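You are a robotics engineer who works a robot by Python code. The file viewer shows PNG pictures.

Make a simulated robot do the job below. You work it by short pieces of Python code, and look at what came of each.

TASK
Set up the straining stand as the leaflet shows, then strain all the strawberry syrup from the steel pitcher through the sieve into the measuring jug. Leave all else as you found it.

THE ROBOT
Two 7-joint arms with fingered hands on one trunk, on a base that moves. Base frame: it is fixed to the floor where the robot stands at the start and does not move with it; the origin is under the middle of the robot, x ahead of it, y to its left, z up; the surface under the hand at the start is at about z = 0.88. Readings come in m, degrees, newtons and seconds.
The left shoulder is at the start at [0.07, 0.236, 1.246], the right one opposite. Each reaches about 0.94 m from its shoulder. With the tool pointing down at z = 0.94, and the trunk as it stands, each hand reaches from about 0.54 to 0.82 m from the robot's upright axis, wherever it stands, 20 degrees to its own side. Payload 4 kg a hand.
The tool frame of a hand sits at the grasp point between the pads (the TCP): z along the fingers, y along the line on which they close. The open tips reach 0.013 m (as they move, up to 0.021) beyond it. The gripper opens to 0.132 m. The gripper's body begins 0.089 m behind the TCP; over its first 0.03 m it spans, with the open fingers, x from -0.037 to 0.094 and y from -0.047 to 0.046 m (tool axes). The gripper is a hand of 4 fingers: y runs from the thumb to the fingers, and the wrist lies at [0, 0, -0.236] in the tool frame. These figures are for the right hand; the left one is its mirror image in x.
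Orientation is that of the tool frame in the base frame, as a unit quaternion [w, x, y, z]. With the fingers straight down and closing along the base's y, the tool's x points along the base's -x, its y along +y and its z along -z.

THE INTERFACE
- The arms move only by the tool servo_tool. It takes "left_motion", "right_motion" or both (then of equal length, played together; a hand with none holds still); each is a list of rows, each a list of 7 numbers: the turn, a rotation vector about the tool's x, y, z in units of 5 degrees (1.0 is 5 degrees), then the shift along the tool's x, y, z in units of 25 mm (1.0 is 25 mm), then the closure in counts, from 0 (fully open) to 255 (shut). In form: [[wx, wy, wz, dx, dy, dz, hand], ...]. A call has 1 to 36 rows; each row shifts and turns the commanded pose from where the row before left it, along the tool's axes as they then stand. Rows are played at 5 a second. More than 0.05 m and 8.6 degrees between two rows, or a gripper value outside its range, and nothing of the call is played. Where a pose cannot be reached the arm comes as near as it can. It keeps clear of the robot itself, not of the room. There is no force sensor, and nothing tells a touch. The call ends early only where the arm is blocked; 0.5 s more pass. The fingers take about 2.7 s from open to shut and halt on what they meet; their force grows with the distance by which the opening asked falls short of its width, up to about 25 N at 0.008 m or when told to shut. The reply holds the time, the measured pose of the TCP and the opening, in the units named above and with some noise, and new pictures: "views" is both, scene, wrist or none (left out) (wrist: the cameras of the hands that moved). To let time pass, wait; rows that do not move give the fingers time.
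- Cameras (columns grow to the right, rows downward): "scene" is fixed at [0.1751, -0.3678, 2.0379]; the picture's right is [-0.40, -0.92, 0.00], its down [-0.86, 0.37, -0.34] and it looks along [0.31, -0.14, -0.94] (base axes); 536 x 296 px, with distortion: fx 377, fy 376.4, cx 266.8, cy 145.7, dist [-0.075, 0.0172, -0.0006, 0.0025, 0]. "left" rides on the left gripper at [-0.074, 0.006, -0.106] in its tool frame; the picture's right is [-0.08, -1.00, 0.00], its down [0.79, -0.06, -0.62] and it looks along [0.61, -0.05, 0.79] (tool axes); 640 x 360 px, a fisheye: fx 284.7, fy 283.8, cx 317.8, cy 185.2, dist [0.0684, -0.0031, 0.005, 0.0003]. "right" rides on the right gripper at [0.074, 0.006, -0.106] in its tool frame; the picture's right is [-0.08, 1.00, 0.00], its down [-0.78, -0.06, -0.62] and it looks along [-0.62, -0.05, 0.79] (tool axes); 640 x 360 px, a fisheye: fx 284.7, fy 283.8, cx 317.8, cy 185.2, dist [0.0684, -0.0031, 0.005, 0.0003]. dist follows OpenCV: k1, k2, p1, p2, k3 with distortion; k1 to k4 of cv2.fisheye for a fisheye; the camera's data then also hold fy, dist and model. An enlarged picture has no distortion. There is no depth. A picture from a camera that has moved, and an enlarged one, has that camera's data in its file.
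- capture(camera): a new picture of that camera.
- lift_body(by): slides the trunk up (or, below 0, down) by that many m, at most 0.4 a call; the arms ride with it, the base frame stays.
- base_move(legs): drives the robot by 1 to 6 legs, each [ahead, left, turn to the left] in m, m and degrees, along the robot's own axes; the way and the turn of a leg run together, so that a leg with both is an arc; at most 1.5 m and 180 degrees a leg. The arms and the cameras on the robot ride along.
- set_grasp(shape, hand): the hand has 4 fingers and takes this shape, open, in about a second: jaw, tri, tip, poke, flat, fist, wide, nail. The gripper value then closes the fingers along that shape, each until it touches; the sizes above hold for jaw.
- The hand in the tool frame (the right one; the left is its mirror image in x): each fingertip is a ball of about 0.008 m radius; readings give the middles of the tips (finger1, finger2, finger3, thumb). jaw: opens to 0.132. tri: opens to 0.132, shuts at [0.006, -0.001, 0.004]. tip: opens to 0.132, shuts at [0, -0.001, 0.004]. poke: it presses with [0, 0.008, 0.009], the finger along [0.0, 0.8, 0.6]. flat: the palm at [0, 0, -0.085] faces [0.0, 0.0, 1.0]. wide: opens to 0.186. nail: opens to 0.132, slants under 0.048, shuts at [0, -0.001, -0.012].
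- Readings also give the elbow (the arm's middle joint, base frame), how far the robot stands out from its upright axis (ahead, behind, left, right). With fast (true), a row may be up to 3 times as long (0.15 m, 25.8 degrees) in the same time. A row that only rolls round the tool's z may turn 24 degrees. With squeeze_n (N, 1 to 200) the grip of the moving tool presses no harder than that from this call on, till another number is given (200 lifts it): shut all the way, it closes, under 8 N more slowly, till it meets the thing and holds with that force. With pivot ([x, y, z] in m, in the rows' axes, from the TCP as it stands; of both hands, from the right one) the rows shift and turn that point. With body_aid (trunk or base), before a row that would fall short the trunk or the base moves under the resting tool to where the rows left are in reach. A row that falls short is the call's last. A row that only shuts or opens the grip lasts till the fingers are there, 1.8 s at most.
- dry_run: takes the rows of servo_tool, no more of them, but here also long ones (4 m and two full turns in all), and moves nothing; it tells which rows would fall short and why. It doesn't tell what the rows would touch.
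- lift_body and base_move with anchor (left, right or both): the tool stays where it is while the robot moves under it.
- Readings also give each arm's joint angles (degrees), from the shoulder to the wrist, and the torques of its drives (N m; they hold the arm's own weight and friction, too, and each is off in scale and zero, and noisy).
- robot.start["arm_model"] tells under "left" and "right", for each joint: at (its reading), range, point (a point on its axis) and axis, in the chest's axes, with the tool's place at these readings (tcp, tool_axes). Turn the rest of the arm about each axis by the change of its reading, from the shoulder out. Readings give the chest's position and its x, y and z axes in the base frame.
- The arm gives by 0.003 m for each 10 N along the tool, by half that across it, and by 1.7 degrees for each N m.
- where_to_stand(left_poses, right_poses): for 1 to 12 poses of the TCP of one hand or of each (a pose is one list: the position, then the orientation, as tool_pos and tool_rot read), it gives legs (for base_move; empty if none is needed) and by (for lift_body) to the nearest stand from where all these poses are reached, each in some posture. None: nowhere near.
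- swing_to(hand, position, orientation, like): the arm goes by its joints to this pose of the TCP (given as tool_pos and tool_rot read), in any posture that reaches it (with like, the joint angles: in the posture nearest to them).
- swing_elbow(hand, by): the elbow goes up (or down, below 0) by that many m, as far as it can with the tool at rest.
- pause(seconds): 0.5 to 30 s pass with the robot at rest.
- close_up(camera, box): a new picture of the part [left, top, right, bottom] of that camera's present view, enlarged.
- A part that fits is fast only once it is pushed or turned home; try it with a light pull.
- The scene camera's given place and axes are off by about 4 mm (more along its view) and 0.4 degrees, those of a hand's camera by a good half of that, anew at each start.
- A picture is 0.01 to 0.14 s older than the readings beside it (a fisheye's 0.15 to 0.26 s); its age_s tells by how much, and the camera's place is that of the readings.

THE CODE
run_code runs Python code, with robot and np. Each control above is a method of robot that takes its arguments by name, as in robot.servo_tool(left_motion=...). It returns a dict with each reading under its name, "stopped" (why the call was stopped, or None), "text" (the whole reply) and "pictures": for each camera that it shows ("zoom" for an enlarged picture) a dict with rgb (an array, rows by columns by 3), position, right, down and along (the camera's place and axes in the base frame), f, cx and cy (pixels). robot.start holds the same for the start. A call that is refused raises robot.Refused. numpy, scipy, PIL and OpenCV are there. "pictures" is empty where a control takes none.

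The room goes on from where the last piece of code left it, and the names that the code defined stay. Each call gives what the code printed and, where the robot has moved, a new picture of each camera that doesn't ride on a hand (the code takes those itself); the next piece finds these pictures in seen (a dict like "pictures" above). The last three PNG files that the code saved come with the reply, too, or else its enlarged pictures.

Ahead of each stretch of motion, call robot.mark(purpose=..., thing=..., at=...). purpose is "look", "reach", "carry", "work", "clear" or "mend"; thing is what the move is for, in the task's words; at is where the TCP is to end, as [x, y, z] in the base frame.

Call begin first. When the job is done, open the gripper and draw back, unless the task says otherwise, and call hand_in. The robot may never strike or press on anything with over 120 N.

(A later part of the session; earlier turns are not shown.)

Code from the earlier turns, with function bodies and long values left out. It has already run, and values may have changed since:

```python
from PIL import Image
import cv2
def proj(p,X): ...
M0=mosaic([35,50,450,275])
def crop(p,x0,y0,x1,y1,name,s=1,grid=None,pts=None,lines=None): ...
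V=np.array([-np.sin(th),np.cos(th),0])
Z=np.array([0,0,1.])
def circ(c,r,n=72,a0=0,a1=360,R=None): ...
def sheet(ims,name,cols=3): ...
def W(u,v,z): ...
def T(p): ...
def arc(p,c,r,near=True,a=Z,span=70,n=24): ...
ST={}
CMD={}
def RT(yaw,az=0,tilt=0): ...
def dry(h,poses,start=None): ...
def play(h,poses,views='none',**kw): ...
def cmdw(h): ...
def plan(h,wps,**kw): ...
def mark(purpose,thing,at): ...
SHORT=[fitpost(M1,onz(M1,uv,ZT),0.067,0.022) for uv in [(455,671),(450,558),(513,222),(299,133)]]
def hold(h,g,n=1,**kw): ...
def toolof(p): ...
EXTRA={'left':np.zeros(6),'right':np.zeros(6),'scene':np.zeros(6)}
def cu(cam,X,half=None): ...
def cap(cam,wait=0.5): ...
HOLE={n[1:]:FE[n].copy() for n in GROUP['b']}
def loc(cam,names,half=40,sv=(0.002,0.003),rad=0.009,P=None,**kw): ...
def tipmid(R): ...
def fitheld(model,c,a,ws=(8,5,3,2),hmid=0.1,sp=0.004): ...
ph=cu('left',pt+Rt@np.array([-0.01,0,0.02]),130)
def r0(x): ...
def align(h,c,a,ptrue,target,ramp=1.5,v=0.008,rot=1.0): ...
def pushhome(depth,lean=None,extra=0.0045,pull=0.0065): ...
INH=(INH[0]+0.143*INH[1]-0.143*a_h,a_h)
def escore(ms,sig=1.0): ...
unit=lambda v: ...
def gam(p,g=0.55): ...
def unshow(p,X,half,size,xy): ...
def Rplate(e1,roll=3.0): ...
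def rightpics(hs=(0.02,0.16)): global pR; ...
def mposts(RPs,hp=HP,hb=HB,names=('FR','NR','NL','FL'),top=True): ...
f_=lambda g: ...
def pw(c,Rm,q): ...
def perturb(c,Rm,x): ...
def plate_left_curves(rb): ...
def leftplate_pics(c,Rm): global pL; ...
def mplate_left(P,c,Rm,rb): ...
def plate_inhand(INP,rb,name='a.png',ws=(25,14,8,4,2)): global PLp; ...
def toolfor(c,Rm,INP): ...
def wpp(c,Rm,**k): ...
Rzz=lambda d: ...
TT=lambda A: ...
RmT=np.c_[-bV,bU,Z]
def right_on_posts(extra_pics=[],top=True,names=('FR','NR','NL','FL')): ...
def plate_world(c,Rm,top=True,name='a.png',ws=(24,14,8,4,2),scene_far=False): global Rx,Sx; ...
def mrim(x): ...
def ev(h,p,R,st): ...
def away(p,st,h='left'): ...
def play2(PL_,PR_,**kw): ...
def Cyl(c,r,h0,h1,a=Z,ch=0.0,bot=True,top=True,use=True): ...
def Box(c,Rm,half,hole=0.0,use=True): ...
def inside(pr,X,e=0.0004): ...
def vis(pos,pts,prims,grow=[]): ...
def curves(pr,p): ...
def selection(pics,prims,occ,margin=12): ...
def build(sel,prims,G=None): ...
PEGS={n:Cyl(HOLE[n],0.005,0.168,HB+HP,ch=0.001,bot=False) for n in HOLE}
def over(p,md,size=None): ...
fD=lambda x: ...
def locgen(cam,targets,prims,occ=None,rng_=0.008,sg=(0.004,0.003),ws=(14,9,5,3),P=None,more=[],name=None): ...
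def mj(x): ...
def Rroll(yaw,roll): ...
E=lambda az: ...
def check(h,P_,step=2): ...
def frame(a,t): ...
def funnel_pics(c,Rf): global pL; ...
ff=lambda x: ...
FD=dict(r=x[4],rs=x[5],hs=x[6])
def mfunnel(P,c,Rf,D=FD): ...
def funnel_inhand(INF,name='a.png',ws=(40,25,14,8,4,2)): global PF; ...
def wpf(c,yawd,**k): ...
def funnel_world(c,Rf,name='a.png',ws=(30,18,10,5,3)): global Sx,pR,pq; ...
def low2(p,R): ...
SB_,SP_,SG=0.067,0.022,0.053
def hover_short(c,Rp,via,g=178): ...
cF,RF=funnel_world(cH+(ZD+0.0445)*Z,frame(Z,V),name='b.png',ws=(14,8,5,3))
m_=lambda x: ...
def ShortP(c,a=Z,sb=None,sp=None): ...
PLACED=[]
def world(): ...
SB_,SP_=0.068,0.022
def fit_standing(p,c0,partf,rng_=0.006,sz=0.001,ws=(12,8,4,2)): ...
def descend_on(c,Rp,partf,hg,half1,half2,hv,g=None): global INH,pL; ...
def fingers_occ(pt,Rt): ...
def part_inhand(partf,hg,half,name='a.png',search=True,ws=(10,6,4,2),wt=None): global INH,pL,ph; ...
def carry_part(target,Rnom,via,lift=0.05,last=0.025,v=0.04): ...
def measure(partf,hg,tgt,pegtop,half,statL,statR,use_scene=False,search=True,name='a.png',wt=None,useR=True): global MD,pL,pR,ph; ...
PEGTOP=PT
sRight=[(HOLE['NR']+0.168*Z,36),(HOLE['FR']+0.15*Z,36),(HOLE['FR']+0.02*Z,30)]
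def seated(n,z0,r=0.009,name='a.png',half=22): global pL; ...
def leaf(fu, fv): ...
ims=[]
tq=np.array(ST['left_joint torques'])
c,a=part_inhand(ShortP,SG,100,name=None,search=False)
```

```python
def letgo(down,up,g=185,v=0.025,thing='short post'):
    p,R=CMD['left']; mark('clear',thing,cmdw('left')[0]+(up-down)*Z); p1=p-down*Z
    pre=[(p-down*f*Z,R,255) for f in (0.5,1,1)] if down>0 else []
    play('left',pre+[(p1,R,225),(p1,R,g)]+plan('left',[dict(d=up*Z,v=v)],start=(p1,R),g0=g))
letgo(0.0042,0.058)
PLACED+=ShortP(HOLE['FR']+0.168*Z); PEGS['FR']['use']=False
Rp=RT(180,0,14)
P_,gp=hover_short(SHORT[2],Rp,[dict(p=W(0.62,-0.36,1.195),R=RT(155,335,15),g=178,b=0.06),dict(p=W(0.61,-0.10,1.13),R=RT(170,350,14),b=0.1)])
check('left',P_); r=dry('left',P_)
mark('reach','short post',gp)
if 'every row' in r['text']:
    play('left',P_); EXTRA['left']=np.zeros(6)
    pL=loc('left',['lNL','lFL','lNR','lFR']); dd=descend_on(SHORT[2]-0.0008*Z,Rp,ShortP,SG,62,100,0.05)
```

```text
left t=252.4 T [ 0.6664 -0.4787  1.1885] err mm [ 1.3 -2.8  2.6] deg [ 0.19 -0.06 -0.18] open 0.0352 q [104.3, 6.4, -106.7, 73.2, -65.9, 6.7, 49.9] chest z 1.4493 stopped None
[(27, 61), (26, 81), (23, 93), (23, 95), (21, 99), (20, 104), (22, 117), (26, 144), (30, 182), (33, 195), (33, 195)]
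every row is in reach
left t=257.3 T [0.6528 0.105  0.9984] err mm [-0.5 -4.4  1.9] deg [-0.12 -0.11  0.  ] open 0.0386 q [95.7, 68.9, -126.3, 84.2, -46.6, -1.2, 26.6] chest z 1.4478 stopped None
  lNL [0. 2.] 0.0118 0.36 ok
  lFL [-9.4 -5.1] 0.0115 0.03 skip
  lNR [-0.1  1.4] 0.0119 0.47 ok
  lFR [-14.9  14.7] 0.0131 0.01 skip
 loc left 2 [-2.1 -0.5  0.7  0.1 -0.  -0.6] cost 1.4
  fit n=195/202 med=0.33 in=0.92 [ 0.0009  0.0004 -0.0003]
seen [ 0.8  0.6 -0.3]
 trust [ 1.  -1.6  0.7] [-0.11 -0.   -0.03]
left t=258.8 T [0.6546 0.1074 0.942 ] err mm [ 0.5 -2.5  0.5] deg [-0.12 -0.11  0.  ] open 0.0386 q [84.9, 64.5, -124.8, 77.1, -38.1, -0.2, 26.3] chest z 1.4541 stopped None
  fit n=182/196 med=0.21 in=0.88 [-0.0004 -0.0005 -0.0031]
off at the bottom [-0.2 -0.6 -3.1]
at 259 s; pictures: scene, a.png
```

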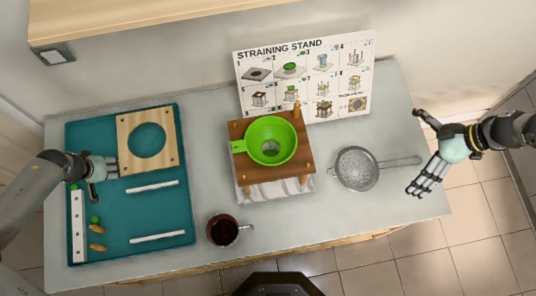

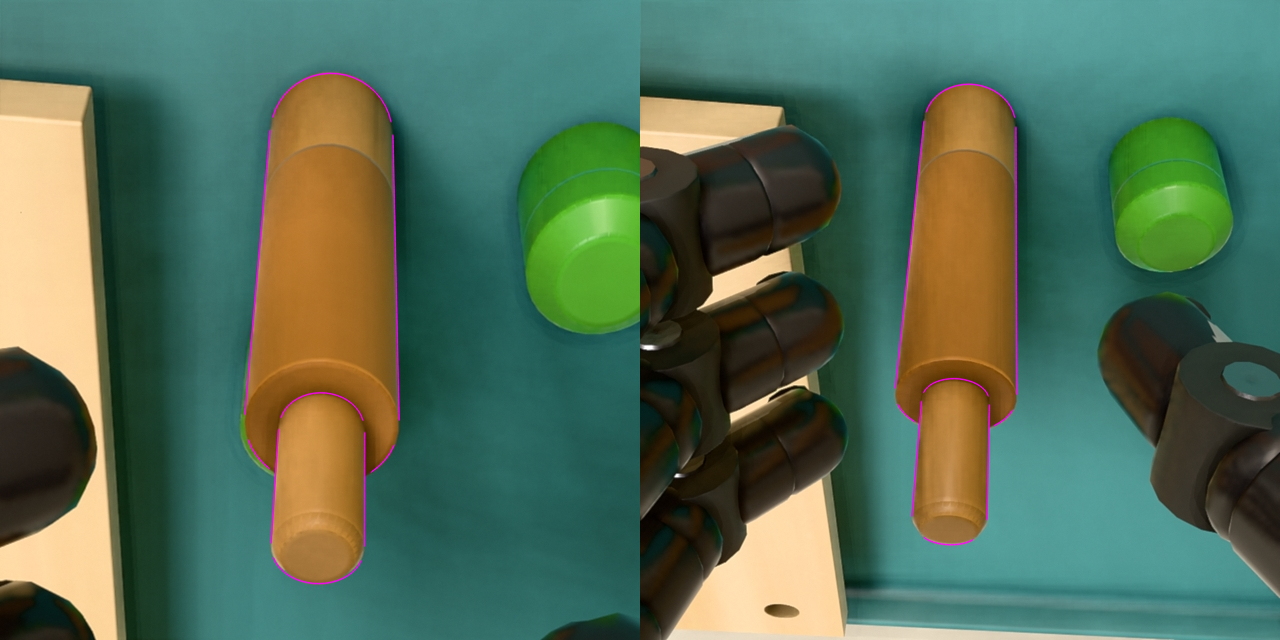

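```python
def take(dd,thing,at,sq=14,up=0.025):
    p,R=CMD['left']
    play('left',[(p+dd,R,205),(p+dd,R,255)],squeeze_n=sq); hold('left',255,3)
    mark('carry',thing,at); play('left',plan('left',[dict(d=up*Z,v=0.012)])); print(ST['left_fingertips'])
take(dd,'short post',HOLE['FL']+(0.168+SG)*Z); c,a=part_inhand(ShortP,SG,100,name='b.png')
if ST['left_opening']>0.001 or ST['left_fingertips'][1][1]>0.012:
    a_h=unit(2*INH[1]+Rp.T@Z); INH=(INH[0]+SG*INH[1]-SG*a_h,a_h)
    tg=PEGTOP['FL']
    carry_part(tg+0.008*Z,RT(150,330,14),[W(0.635,-0.05,1.12),W(0.65,-0.22,1.185)],lift=0.04,last=0.028)
    pL=cap('left'); pR=cap('right',0); sheet([crop(pL,0,0,640,360,None,1.6),crop(pR,0,0,640,360,None,1.6)],'a.png',1)
```

```text
left t=260.5 T [0.6545 0.1079 0.9402] err mm [ 0.6 -1.4  1.9] deg [-0.1  -0.22  0.  ] open 0.0072 q [84.5, 64.3, -124.8, 76.8, -37.7, -0.1, 26.3] chest z 1.4541 stopped None
left t=261.2 T [0.6544 0.1079 0.9401] err mm [ 0.5 -1.5  1.8] deg [-0.12 -0.11  0.  ] open 0.0063 q [84.5, 64.3, -124.8, 76.8, -37.7, -0.1, 26.3] chest z 1.4541 stopped None
left t=262.5 T [0.654  0.1057 0.9638] err mm [ 0.1 -3.7  0.5] deg [-0.1  -0.22  0.  ] open 0.0059 q [87.7, 66.7, -123.8, 79.8, -41.5, -1.0, 25.8] chest z 1.4541 stopped None
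[[-0.0236, 0.0001, 0.0022], [0.0, 0.0185, 0.0066], [0.0222, -0.0029, 0.0017], [0.0004, -0.0111, 0.0016]]
  fit n=73/101 med=0.29 in=0.92 [ 0.6645 -0.0332  0.9591  0.011  -0.019 ]
  fit n=69/99 med=0.25 in=0.88 [ 0.6646 -0.0333  0.959   0.0002  0.0012]
moved in hand mm [0.  2.9 0.5] deg [-2.2  9.8  0.4]
[(36, 214), (30, 166), (25, 119), (22, 87), (22, 67), (24, 49), (24, 35), (25, 27), (26, 31), (27, 33)]
every row is in reach
left t=267.3 T [ 0.6675 -0.307   1.1611] err mm [-0.5 -2.4  2.7] deg [ 0.08 -0.02  0.27] open 0.0023 q [103.0, 32.1, -108.5, 89.3, -64.3, 8.2, 40.2] chest z 1.4525 stopped None
[[-0.0227, -0.0025, 0.0014], [-0.0001, 0.0176, 0.006], [0.023, -0.0046, 0.0022], [0.0001, -0.0134, 0.0044]]
at 267 s; pictures: scene, b.png, a.png
```

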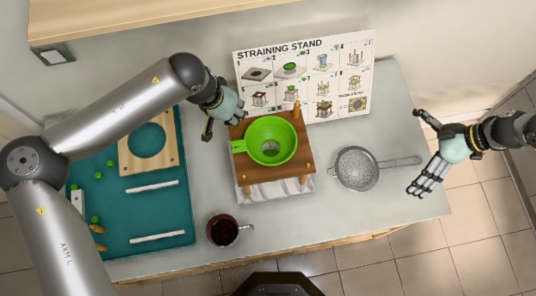

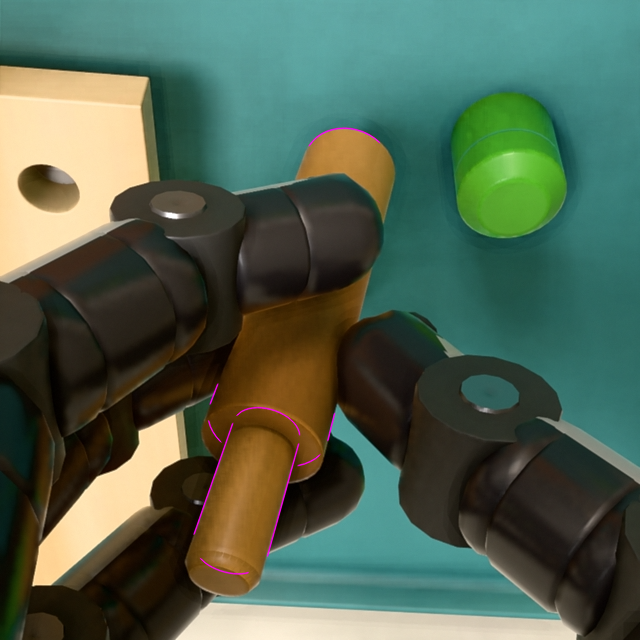

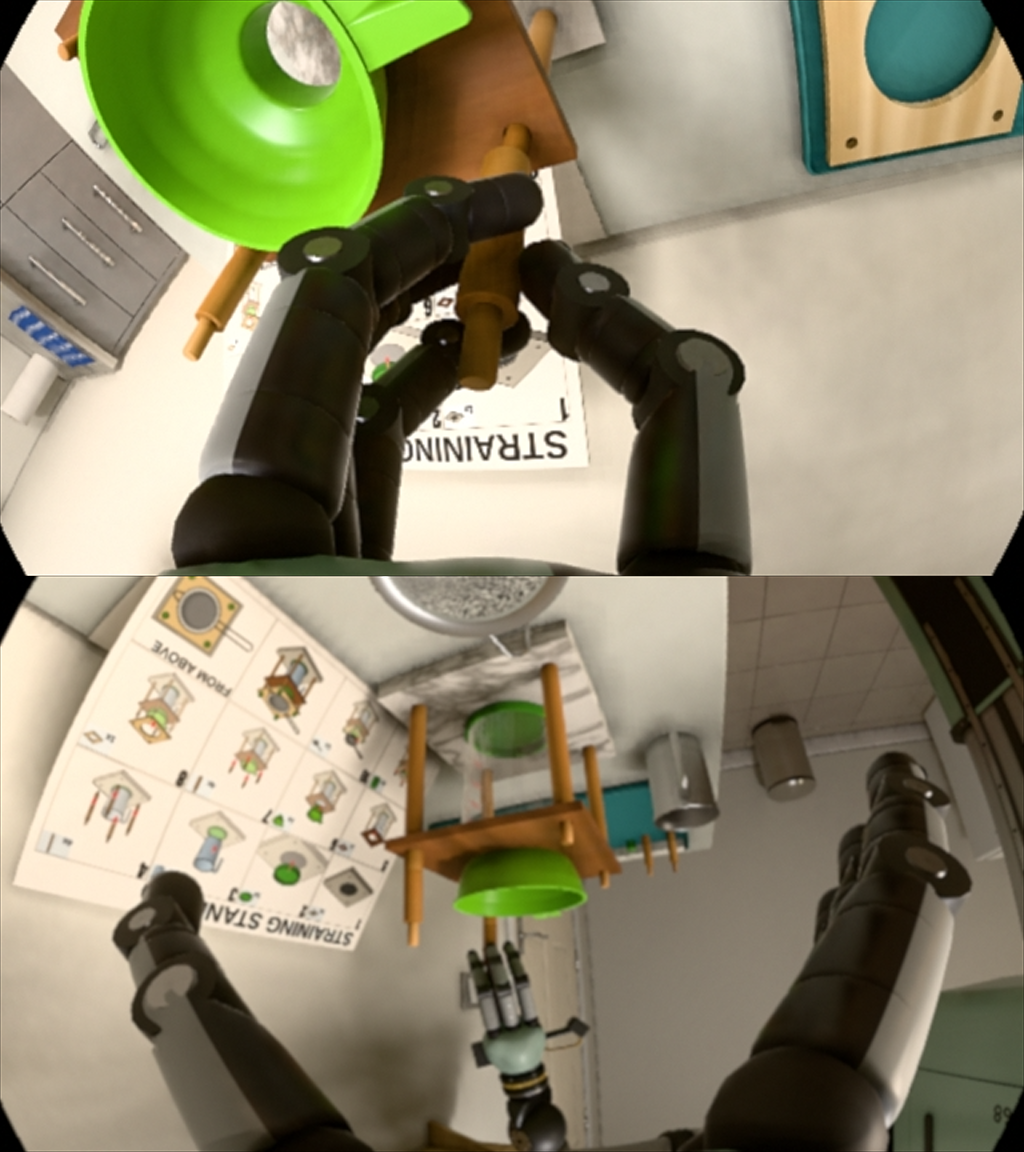

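```python
_curves0=curves; _inside0=inside
def curves(pr,p):
    if pr['t']=='ring':
        d=p['position']-pr['c']; d=d-pr['a']*(d@pr['a']); D=np.linalg.norm(d); span=pr.setdefault('span',{}).setdefault(id(p),178 if D<pr['r'] else 178-np.degrees(np.arccos(pr['r']/D)))
        return [arc(p,pr['c'],pr['r'],False,pr['a'],span,150)]
    return _curves0(pr,p)
def inside(pr,X,e=0.0004): return np.zeros(X.shape[:-1],bool) if pr['t']=='ring' else _inside0(pr,X,e)
FUN=[dict(t='ring',c=cF,a=RF[:,2],r=FD['r'],use=True),Cyl(cF,0.0685,-0.02,-0.0002,RF[:,2],use=False),Cyl(cF,0.058,-0.045,-0.02,use=False),Box(cF+0.085*V-0.001*Z,RmT,[0.019,0.018,0.004],use=False)]
def part_inhand(partf,hg,half,name='a.png',search=True,ws=(10,6,4,2),wt=None):
    global pL,ph,INH
    pL=cap('left'); pt,Rt=toolof(pL); ph=cu('left',pt+Rt@np.array([-0.003,0,0.008]),half); c,a=pt+Rt@INH[0],Rt@INH[1]; occ=fingers_occ(pt,Rt)
    for it in range(2):
        sel=selection([ph],partf(c,a),partf(c,a)+occ); md=lambda c,a:[m+(wt,) for m in build(sel,partf(c,a))]
        if search:
            def ps_(x): aa=unit(a+x[3]*Rt[:,0]+x[4]*Rt[:,1]); return c+hg*a+Rt@x[:3]-hg*aa,aa
            x=np.zeros(5); sc=lambda x,s:escore(md(*ps_(x)),s)
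            for (i,j),(ri,rj),sg_ in (((1,4),(0.003,0.16),2.5),((0,2),(0.003,0.003),2.5),((2,3),(0.003,0.08),2.0),((1,4),(0.001,0.03),1.5),((0,3),(0.0015,0.05),1.5)):
                best=(-1,None)
                for di in np.linspace(-ri,ri,13):
                    for dj in np.linspace(-rj,rj,17):
                        y=x.copy(); y[i]+=di; y[j]+=dj; s=sc(y,sg_)
                        if s>best[0]: best=(s,y)
                x=best[1]
            c,a=ps_(x); search=False
        c,a=fitheld(md,c,a,((16,)+ws) if it==0 else ws[1:],hmid=hg,sp=0.0015)
    new=(Rt.T@(c-pt),Rt.T@a); print('moved in hand mm',((new[0]+hg*new[1]-INH[0]-hg*INH[1])*1000).round(1),'deg',np.degrees(new[1]-INH[1]).round(1)); INH=new
    if name: sheet([over(ph,md(c,a))],name)
    return c,a
sLeft=[(tg-0.01*Z,60),(cF+0.065*E(20),60),(cF+0.069*E(-60),50)]
c,a,pt=measure(ShortP,SG,tg,None,100,sLeft,sRight)
```

```text
fit n=105/110 med=0.36 in=0.90 [ 0.5886 -0.4391  1.1567 -0.0112  0.0058]
  fit n=109/113 med=0.29 in=0.88 [ 0.5884 -0.4389  1.1569 -0.0023  0.0023]
moved in hand mm [ 0.3 -1.5 -2.5] deg [ 1.4 -3.1  0. ]
  fit n=268/316 med=0.33 in=0.70 [ 0.0014  0.0031  0.0001  0.0017 -0.0019 -0.0024]
  left camera shift [-0.7 -3.3 -0.1] [-0.12  0.09  0.14]
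 left only: bottom - peg top [-2.53  0.34 10.41] lean [2.65 2.02]
  fit n=621/661 med=0.78 in=0.61 [-0.0001 -0.0012  0.0012 -0.0001  0.003  -0.    ]
  right camera shift [-0.2  1.2 -1.2] [ 0.04 -0.17  0.  ]
JOINT: bottom - peg top [-2.46  0.2   9.93] lean [2.92 1.9 ] ray -0.8
at 267 s; pictures: a.png
```

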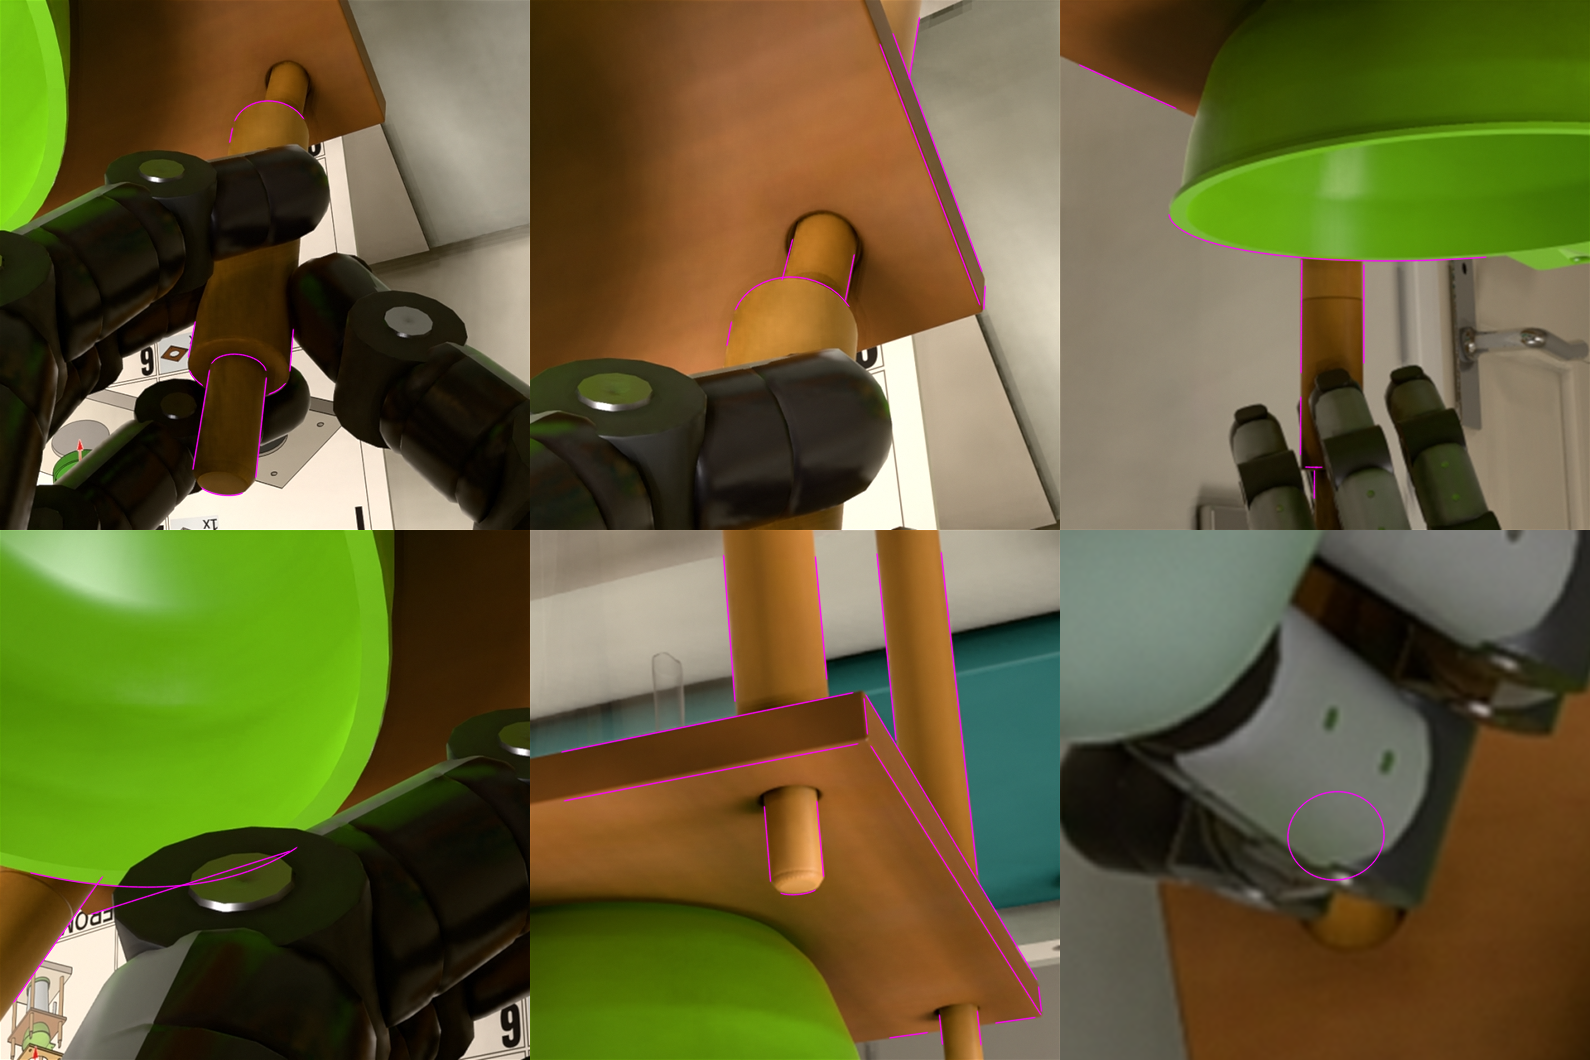

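```python
play('left',plan('left',[align('left',c,a,pt,tg+0.002*Z,v=0.006)]))
sLeft=[(tg-0.01*Z,60),(cF+0.069*E(-100),50),(cF+0.069*E(60),50)]
c,a,pt=measure(ShortP,SG,tg,None,100,sLeft,sRight,search=False)
```

```text
left t=268.2 T [ 0.6688 -0.3087  1.1511] err mm [ 1.2 -2.1  0.4] deg [ 0.06 -0.08  0.2 ] open 0.0023 q [102.7, 31.3, -109.2, 91.2, -63.9, 3.8, 41.8] chest z 1.4525 stopped None
  fit n=109/113 med=0.30 in=0.91 [ 0.5883 -0.4424  1.1493  0.0007  0.002 ]
  fit n=109/113 med=0.30 in=0.92 [ 0.5883 -0.4424  1.1493 -0.      0.    ]
moved in hand mm [-0.  -0.1 -0. ] deg [-0.  -0.1 -0. ]
  fit n=108/114 med=0.18 in=0.90 [ 0.0018  0.0008 -0.0011  0.0011 -0.0004 -0.0002]
  left camera shift [-1.6 -1.2  1.1] [-0.06  0.01  0.01]
 left only: bottom - peg top [-0.05  0.61  3.9 ] lean [-0.31  0.25]
  fit n=619/661 med=0.78 in=0.60 [-0.     -0.0015  0.0009  0.0003  0.0031 -0.0003]
  right camera shift [-0.3  1.5 -0.9] [ 0.02 -0.18  0.02]
JOINT: bottom - peg top [0.53 0.23 2.57] lean [ 0.81 -0.37] ray -2.4
at 268 s; pictures: scene, a.png
```

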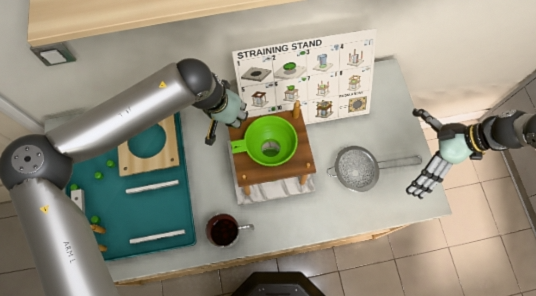

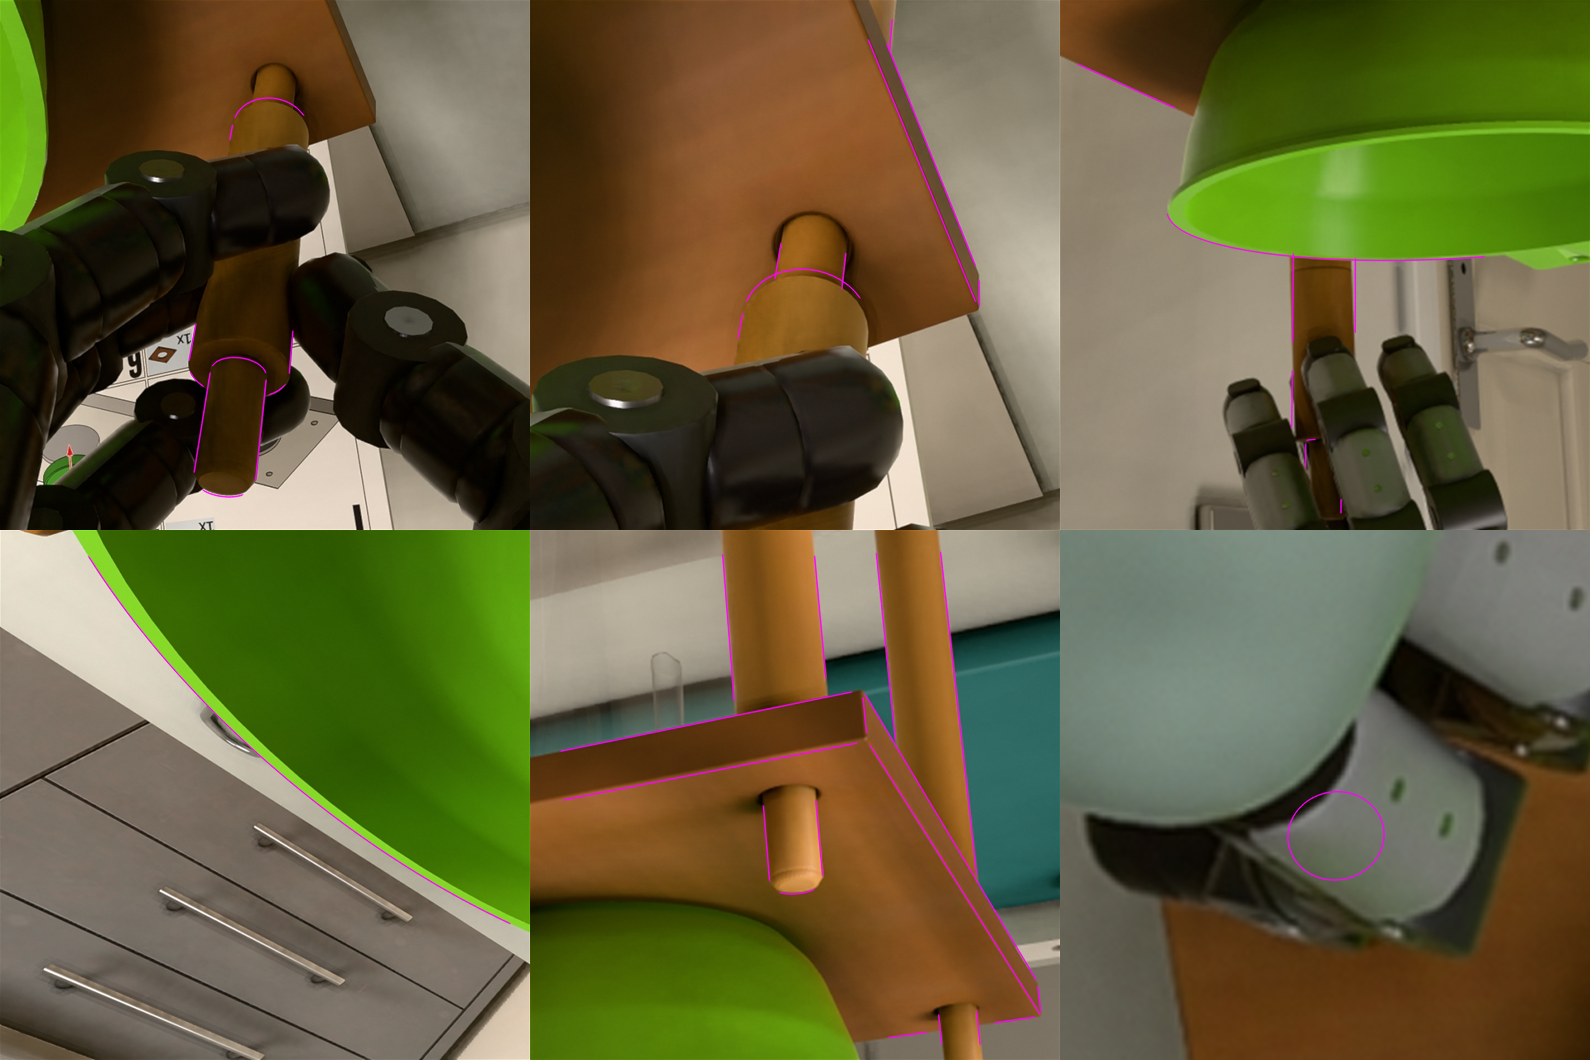

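```python
mark('work','short post',cmdw('left')[0]-0.021*Z)
play('left',plan('left',[dict(d=W(-0.0003,-0.0004,-0.0075),v=0.003)]))
c,a,pt=measure(ShortP,SG,tg,None,100,sLeft,sRight,search=False,useR=False)
```

```text
left t=269.5 T [ 0.6681 -0.3103  1.1442] err mm [ 0.8 -3.3  1. ] deg [0.07 0.05 0.34] open 0.0023 q [102.0, 31.2, -109.3, 91.0, -63.5, 3.3, 41.6] chest z 1.4525 stopped None
  fit n=106/113 med=0.23 in=0.89 [ 0.5871 -0.4432  1.1423  0.0121 -0.0073]
  fit n=107/114 med=0.21 in=0.88 [ 0.5871 -0.4432  1.1423 -0.0002  0.    ]
moved in hand mm [-0.  0. -0.] deg [ 0.8 -0.1  0.2]
  fit n=87/92 med=0.23 in=0.80 [ 0.0003  0.0005 -0.0005 -0.0001 -0.0001 -0.    ]
  left camera shift [-0.2 -0.6  0.5] [0. 0. 0.]
 left only: bottom - peg top [-0.32  0.55 -3.73] lean [ 0.43 -0.16]
  fit n=620/660 med=0.76 in=0.61 [-0.     -0.0014  0.001   0.0001  0.0032 -0.0001]
  right camera shift [-0.3  1.4 -1. ] [ 0.03 -0.18  0.01]
JOINT: bottom - peg top [-0.29  0.55 -3.74] lean [ 0.4  -0.16] ray 0
at 270 s; pictures: scene, a.png
```

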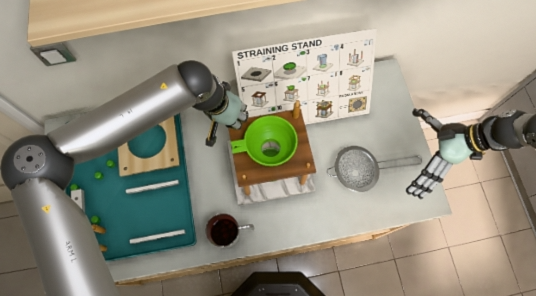

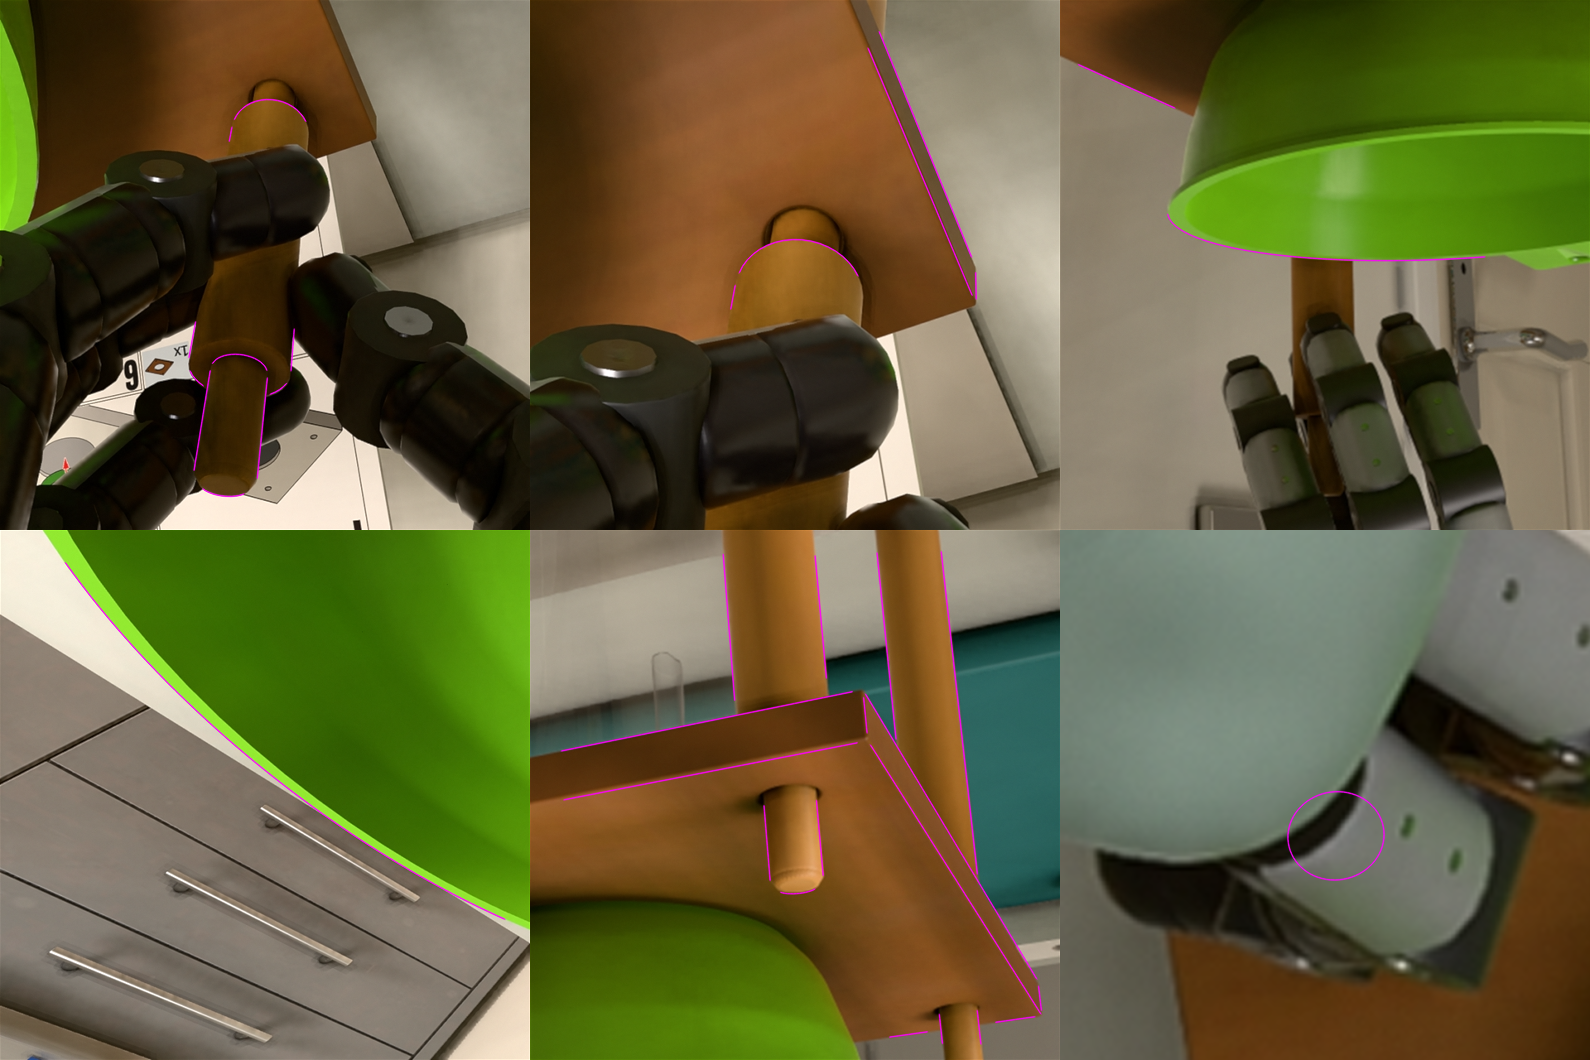

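```python
pushhome(0.0143,a,extra=0.003,pull=0)
pL=cap('left'); pz=cu('left',HOLE['FL']+0.175*Z,45); im0=crop(gam(pz,0.8),0,0,640,640,None,1)
p,R=CMD['left']; mark('clear','short post',cmdw('left')[0]+0.06*Z); p1=p+0.0025*Z
play('left',[(p1,R,255),(p1,R,228),(p1,R,200)]+plan('left',[dict(d=0.018*Z,v=0.02,b=0.005),dict(d=0.04*Z,v=0.025,g=185)],start=(p1,R),g0=200))
PLACED+=ShortP(HOLE['FL']+0.168*Z); PEGS['FL']['use']=False
pL=cap('left'); pz=cu('left',HOLE['FL']+0.2*Z,70); sheet([im0,crop(gam(pz,0.8),0,0,640,640,None,1,lines=[circ(HOLE['FL']+0.168*Z,0.009),circ(HOLE['FL']+0.236*Z,0.009)])],'b.png',2)
Rp=RT(170,350,0)
P_,gp=hover_short(SHORT[1],Rp,[dict(p=W(0.60,-0.17,1.16),R=RT(155,335,10),g=178,b=0.08),dict(p=W(0.53,0.06,1.05),R=RT(165,345,3),b=0.06)])
check('left',P_); r=dry('left',P_); print(r['text'][:600])
```

```text
left t=271.2 T [ 0.6669 -0.3094  1.1297] err mm [ 0.3 -2.7  3.8] deg [-0.05 -0.18  0.09] open 0.0025 q [100.4, 31.1, -109.6, 90.5, -62.2, 2.0, 41.1] chest z 1.4524 stopped None
 push torque [-4.9 -0.4 -1.4 -0.5 -0.3  0.2 -0.1] [[-0.0227, -0.0025, 0.0014], [0.0003, 0.0159, 0.0059], [0.023, -0.0046, 0.0022], [0.0001, -0.0134, 0.0044]]
left t=274.3 T [ 0.6679 -0.309   1.1867] err mm [ 1.2 -2.3  0.3] deg [0.08 0.03 0.19] open 0.0353 q [106.1, 31.5, -107.8, 91.7, -66.9, 6.5, 42.4] chest z 1.4534 stopped None
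[(25, 41), (24, 65), (21, 88), (19, 106), (15, 126), (16, 153), (-5, None), (-5, None), (-5, None), (-5, None)]
every row is in reach
every row is in reach
left fingertips at the last pose, as now bent (base frame): [[0.476, 0.027, 0.993], [0.497, 0.019, 0.992], [0.518, 0.01, 0.993], [0.517, 0.068, 0.994]]
at 274 s; pictures: scene, b.png
```

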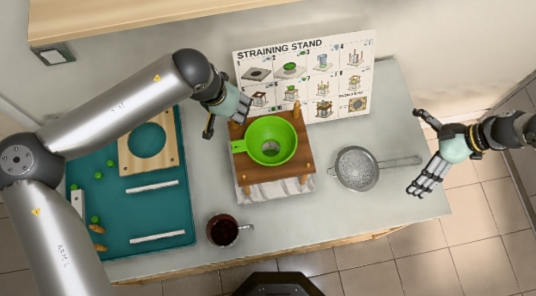

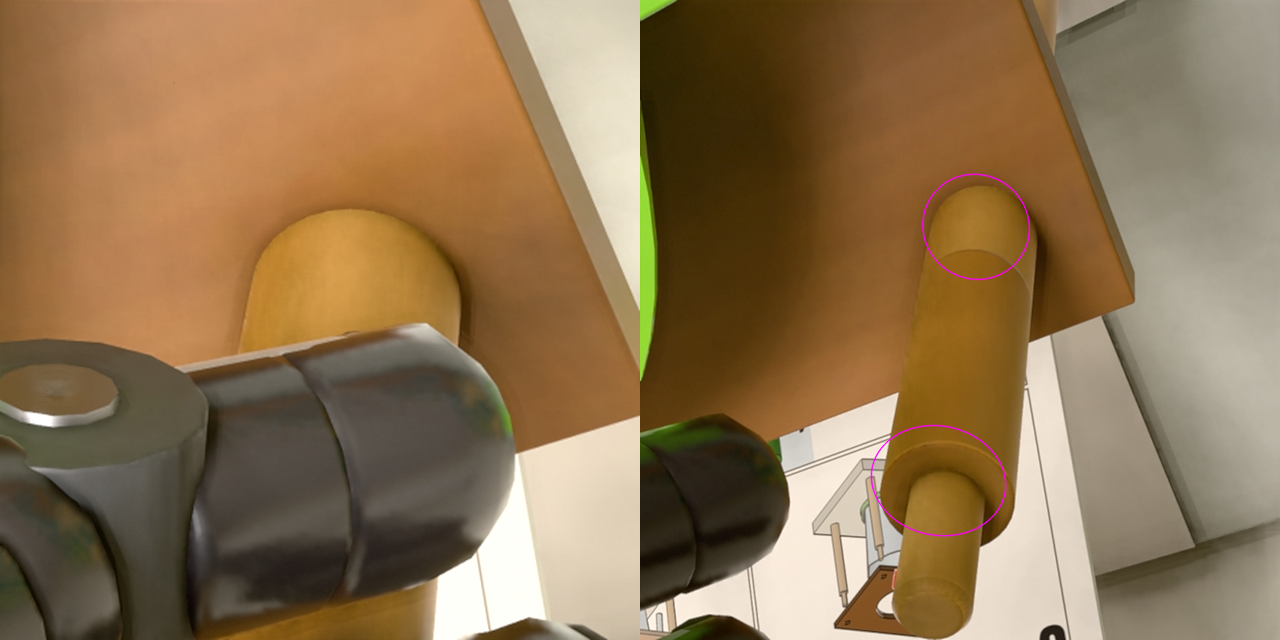

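```python
Rp=RT(22,202,12)
def hover_near(c,Rp,via,g=178):
    gp=c+SG*Z-tipmid(Rp)
    return plan('left',via+[dict(p=gp+W(0.02,-0.008,0.072),R=Rp,g=g,b=0.015),dict(p=gp+0.054*Z,v=0.02)]),gp
P_,gp=hover_near(SHORT[1],Rp,[dict(p=W(0.62,-0.19,1.17),R=RT(120,335,10),g=178,b=0.08),dict(p=W(0.56,0.05,1.055),R=RT(48,220,7),b=0.06)])
check('left',P_); r=dry('left',P_); print(len(P_))
mark('reach','short post',gp)
if 'every row' in r['text']:
    play('left',P_); EXTRA['left']=np.zeros(6)
    pL=cap('left'); crop(pL,0,0,640,360,'b.png',1.6,lines=[circ(SHORT[1],0.009),circ(SHORT[1]+SB_*Z,0.009),circ(SHORT[0],0.009),circ(SHORT[0]+SB_*Z,0.009)])
```

```text
[(25, 39), (23, 54), (21, 66), (19, 76), (19, 82), (19, 90), (16, 102), (16, 126), (14, 163), (14, 208), (16, 227), (16, 227)]
every row is in reach
21
left t=279.1 T [0.4898 0.1451 0.9965] err mm [ 1.1 -0.4 -0.1] deg [ 0.07 -0.24 -0.03] open 0.038 q [94.3, 76.6, -124.4, 85.1, -68.8, 11.2, -139.8] chest z 1.4551 stopped None
at 279 s; pictures: scene, b.png
```

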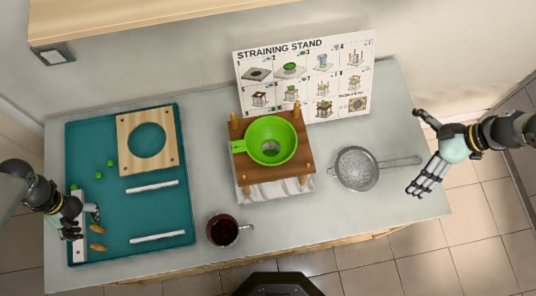

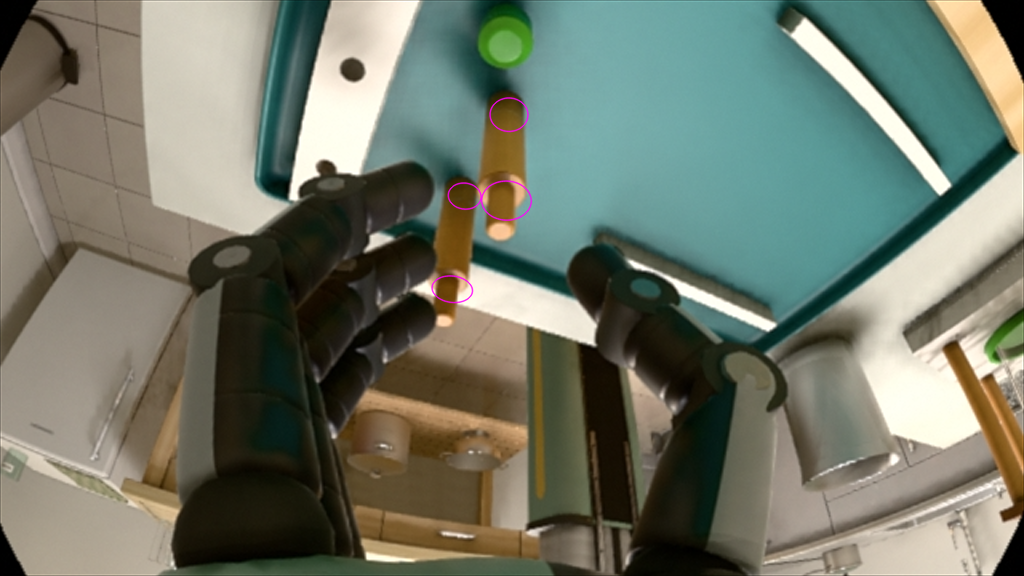

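```python
dd=descend_on(SHORT[1]-0.0008*Z,Rp,ShortP,SG,62,100,0.05)
```

```text
Traceback (most recent call last):
  File "code184", line 1, in <module>
    dd=descend_on(SHORT[1]-0.0008*Z,Rp,ShortP,SG,62,100,0.05)
  File "code164", line 8, in descend_on
    pp=cu('left',c+hv*Z,half1); pp['extra']=pL['extra'].copy(); corr(pp); c1,m1=fit_standing(pp,c,partf); print('seen',(T(c1-c)*1000).round(1)); trust('left',pL)
                                            ~~^^^^^^^^^
KeyError: 'extra'
at 279 s; pictures: 1134_zoom.png
```

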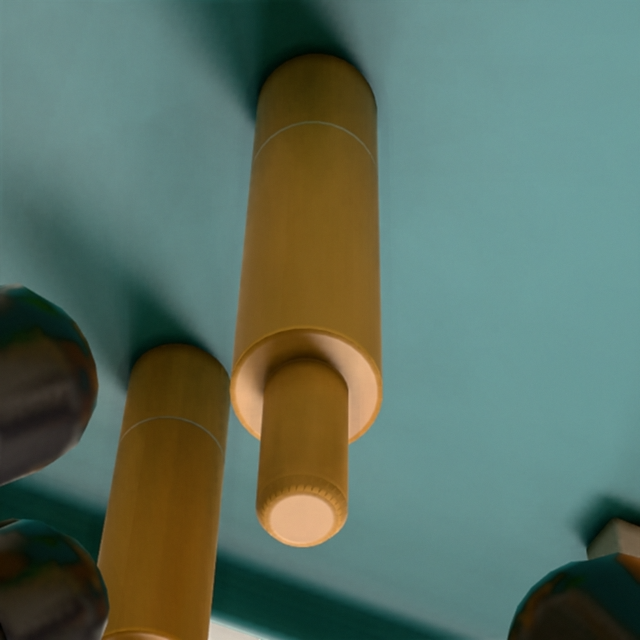

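```python
pL['extra']=np.zeros(6)
dd=descend_on(SHORT[1]-0.0008*Z,Rp,ShortP,SG,62,100,0.05)
```

```text
fit n=188/202 med=0.70 in=0.87 [ 0.002   0.002  -0.0014]
seen [ 1.6  2.4 -1.4]
 trust [ 3.5  3.9 -0.5] [ 0.06 -0.24  0.02]
left t=281.5 T [0.486  0.1401 0.9417] err mm [-4.3 -7.8  1.3] deg [-0.11 -0.05 -0.02] open 0.038 q [81.2, 72.4, -120.0, 79.9, -60.6, 11.4, -139.5] chest z 1.4586 stopped None
  fit n=173/196 med=0.21 in=0.88 [0.0006 0.0007 0.0001]
off at the bottom [0.5 0.8 0.1]
at 282 s; pictures: scene, a.png
```

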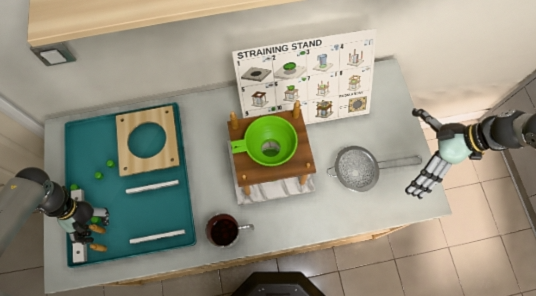

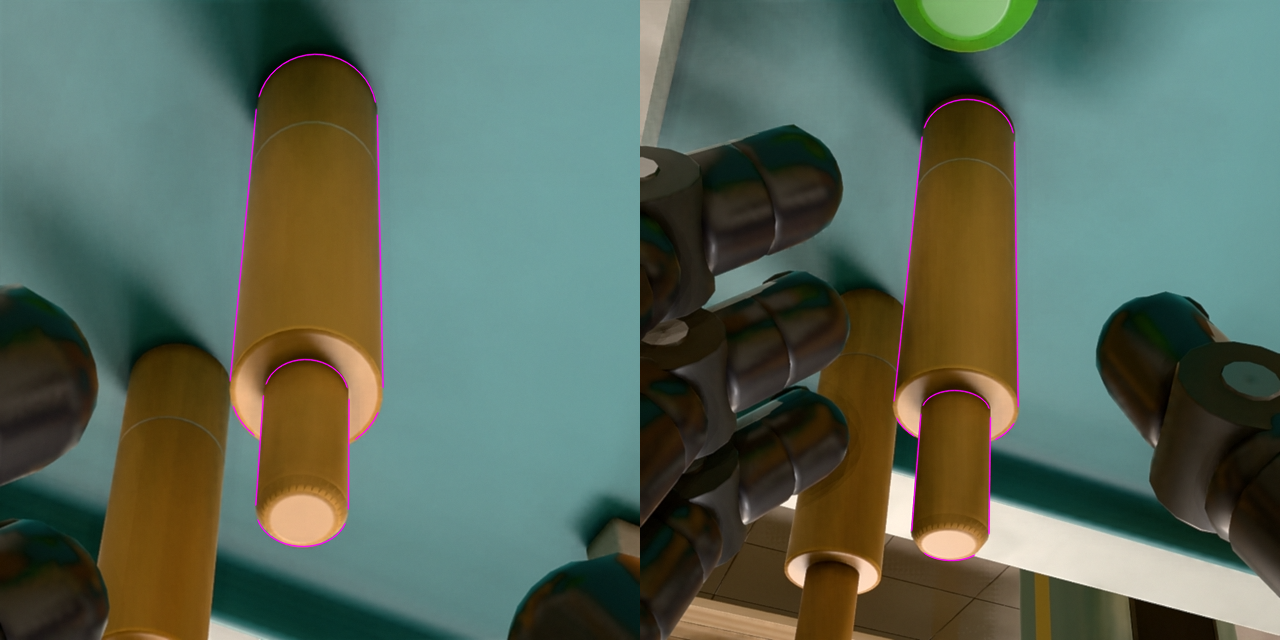

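```python
take(dd,'short post',HOLE['NR']+(0.168+SG)*Z); c,a=part_inhand(ShortP,SG,100,name='b.png')
CMD['left']=(CMD['left'][0]-W(0.0016,0.0024,0),CMD['left'][1])
if ST['left_fingertips'][1][1]>0.012:
    a_h=unit(2*INH[1]+Rp.T@Z); INH=(INH[0]+SG*INH[1]-SG*a_h,a_h)
    tg=PEGTOP['NR']
    carry_part(tg+0.008*Z,RT(140,320,12),[W(0.54,0.04,1.05),W(0.52,-0.17,1.165),W(0.497,-0.40,1.185)],lift=0.02,last=0.028,v=0.036)
    pL=cap('left'); pR=cap('right',0); sheet([crop(pL,0,0,640,360,None,1.6),crop(pR,0,0,640,360,None,1.6)],'a.png',1)
```

```text
left t=283.4 T [0.4865 0.1409 0.9427] err mm [-4.2 -7.8  2.3] deg [-0.1  -0.05  0.09] open 0.0104 q [81.3, 72.5, -119.9, 80.0, -60.8, 11.4, -139.5] chest z 1.4586 stopped None
left t=284.3 T [0.4864 0.1408 0.9426] err mm [-4.3 -7.9  2.2] deg [-0.11 -0.05 -0.02] open 0.0088 q [81.3, 72.5, -119.9, 80.0, -60.8, 11.4, -139.5] chest z 1.4586 stopped None
left t=285.7 T [0.4871 0.1413 0.9685] err mm [-3.6 -7.4  3.1] deg [-0.11 -0.05 -0.02] open 0.0088 q [84.3, 74.8, -118.8, 82.3, -64.8, 10.6, -140.0] chest z 1.4586 stopped None
[[-0.0226, 0.0002, 0.0016], [-0.0003, 0.0157, 0.0064], [0.0229, 0.0014, 0.0021], [-0.0001, -0.0143, 0.0025]]
  fit n=95/104 med=0.29 in=0.84 [0.5079 0.0427 0.9616 0.007  0.0002]
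  fit n=103/112 med=0.23 in=0.83 [0.5082 0.0428 0.9619 0.0044 0.0004]
moved in hand mm [-2.4  0.4 -1.1] deg [-0.7  7.7  0.4]
[(20, 242), (16, 205), (17, 169), (18, 135), (18, 117), (16, 114), (22, 124), (23, 137), (24, 151), (28, 167), (29, 162), (28, 157), (29, 157), (29, 157)]
every row is in reach
left t=291.8 T [ 0.5197 -0.4827  1.1586] err mm [ 0.  -3.6  0.8] deg [0.04 0.11 0.08] open 0.0062 q [101.7, 10.2, -102.7, 97.8, -67.3, 2.7, 59.4] chest z 1.4558 stopped None
[[-0.0225, -0.0008, 0.0023], [0.0003, 0.0156, 0.006], [0.023, -0.0012, 0.0021], [-0.0004, -0.0148, 0.0033]]
at 292 s; pictures: scene, b.png, a.png
```

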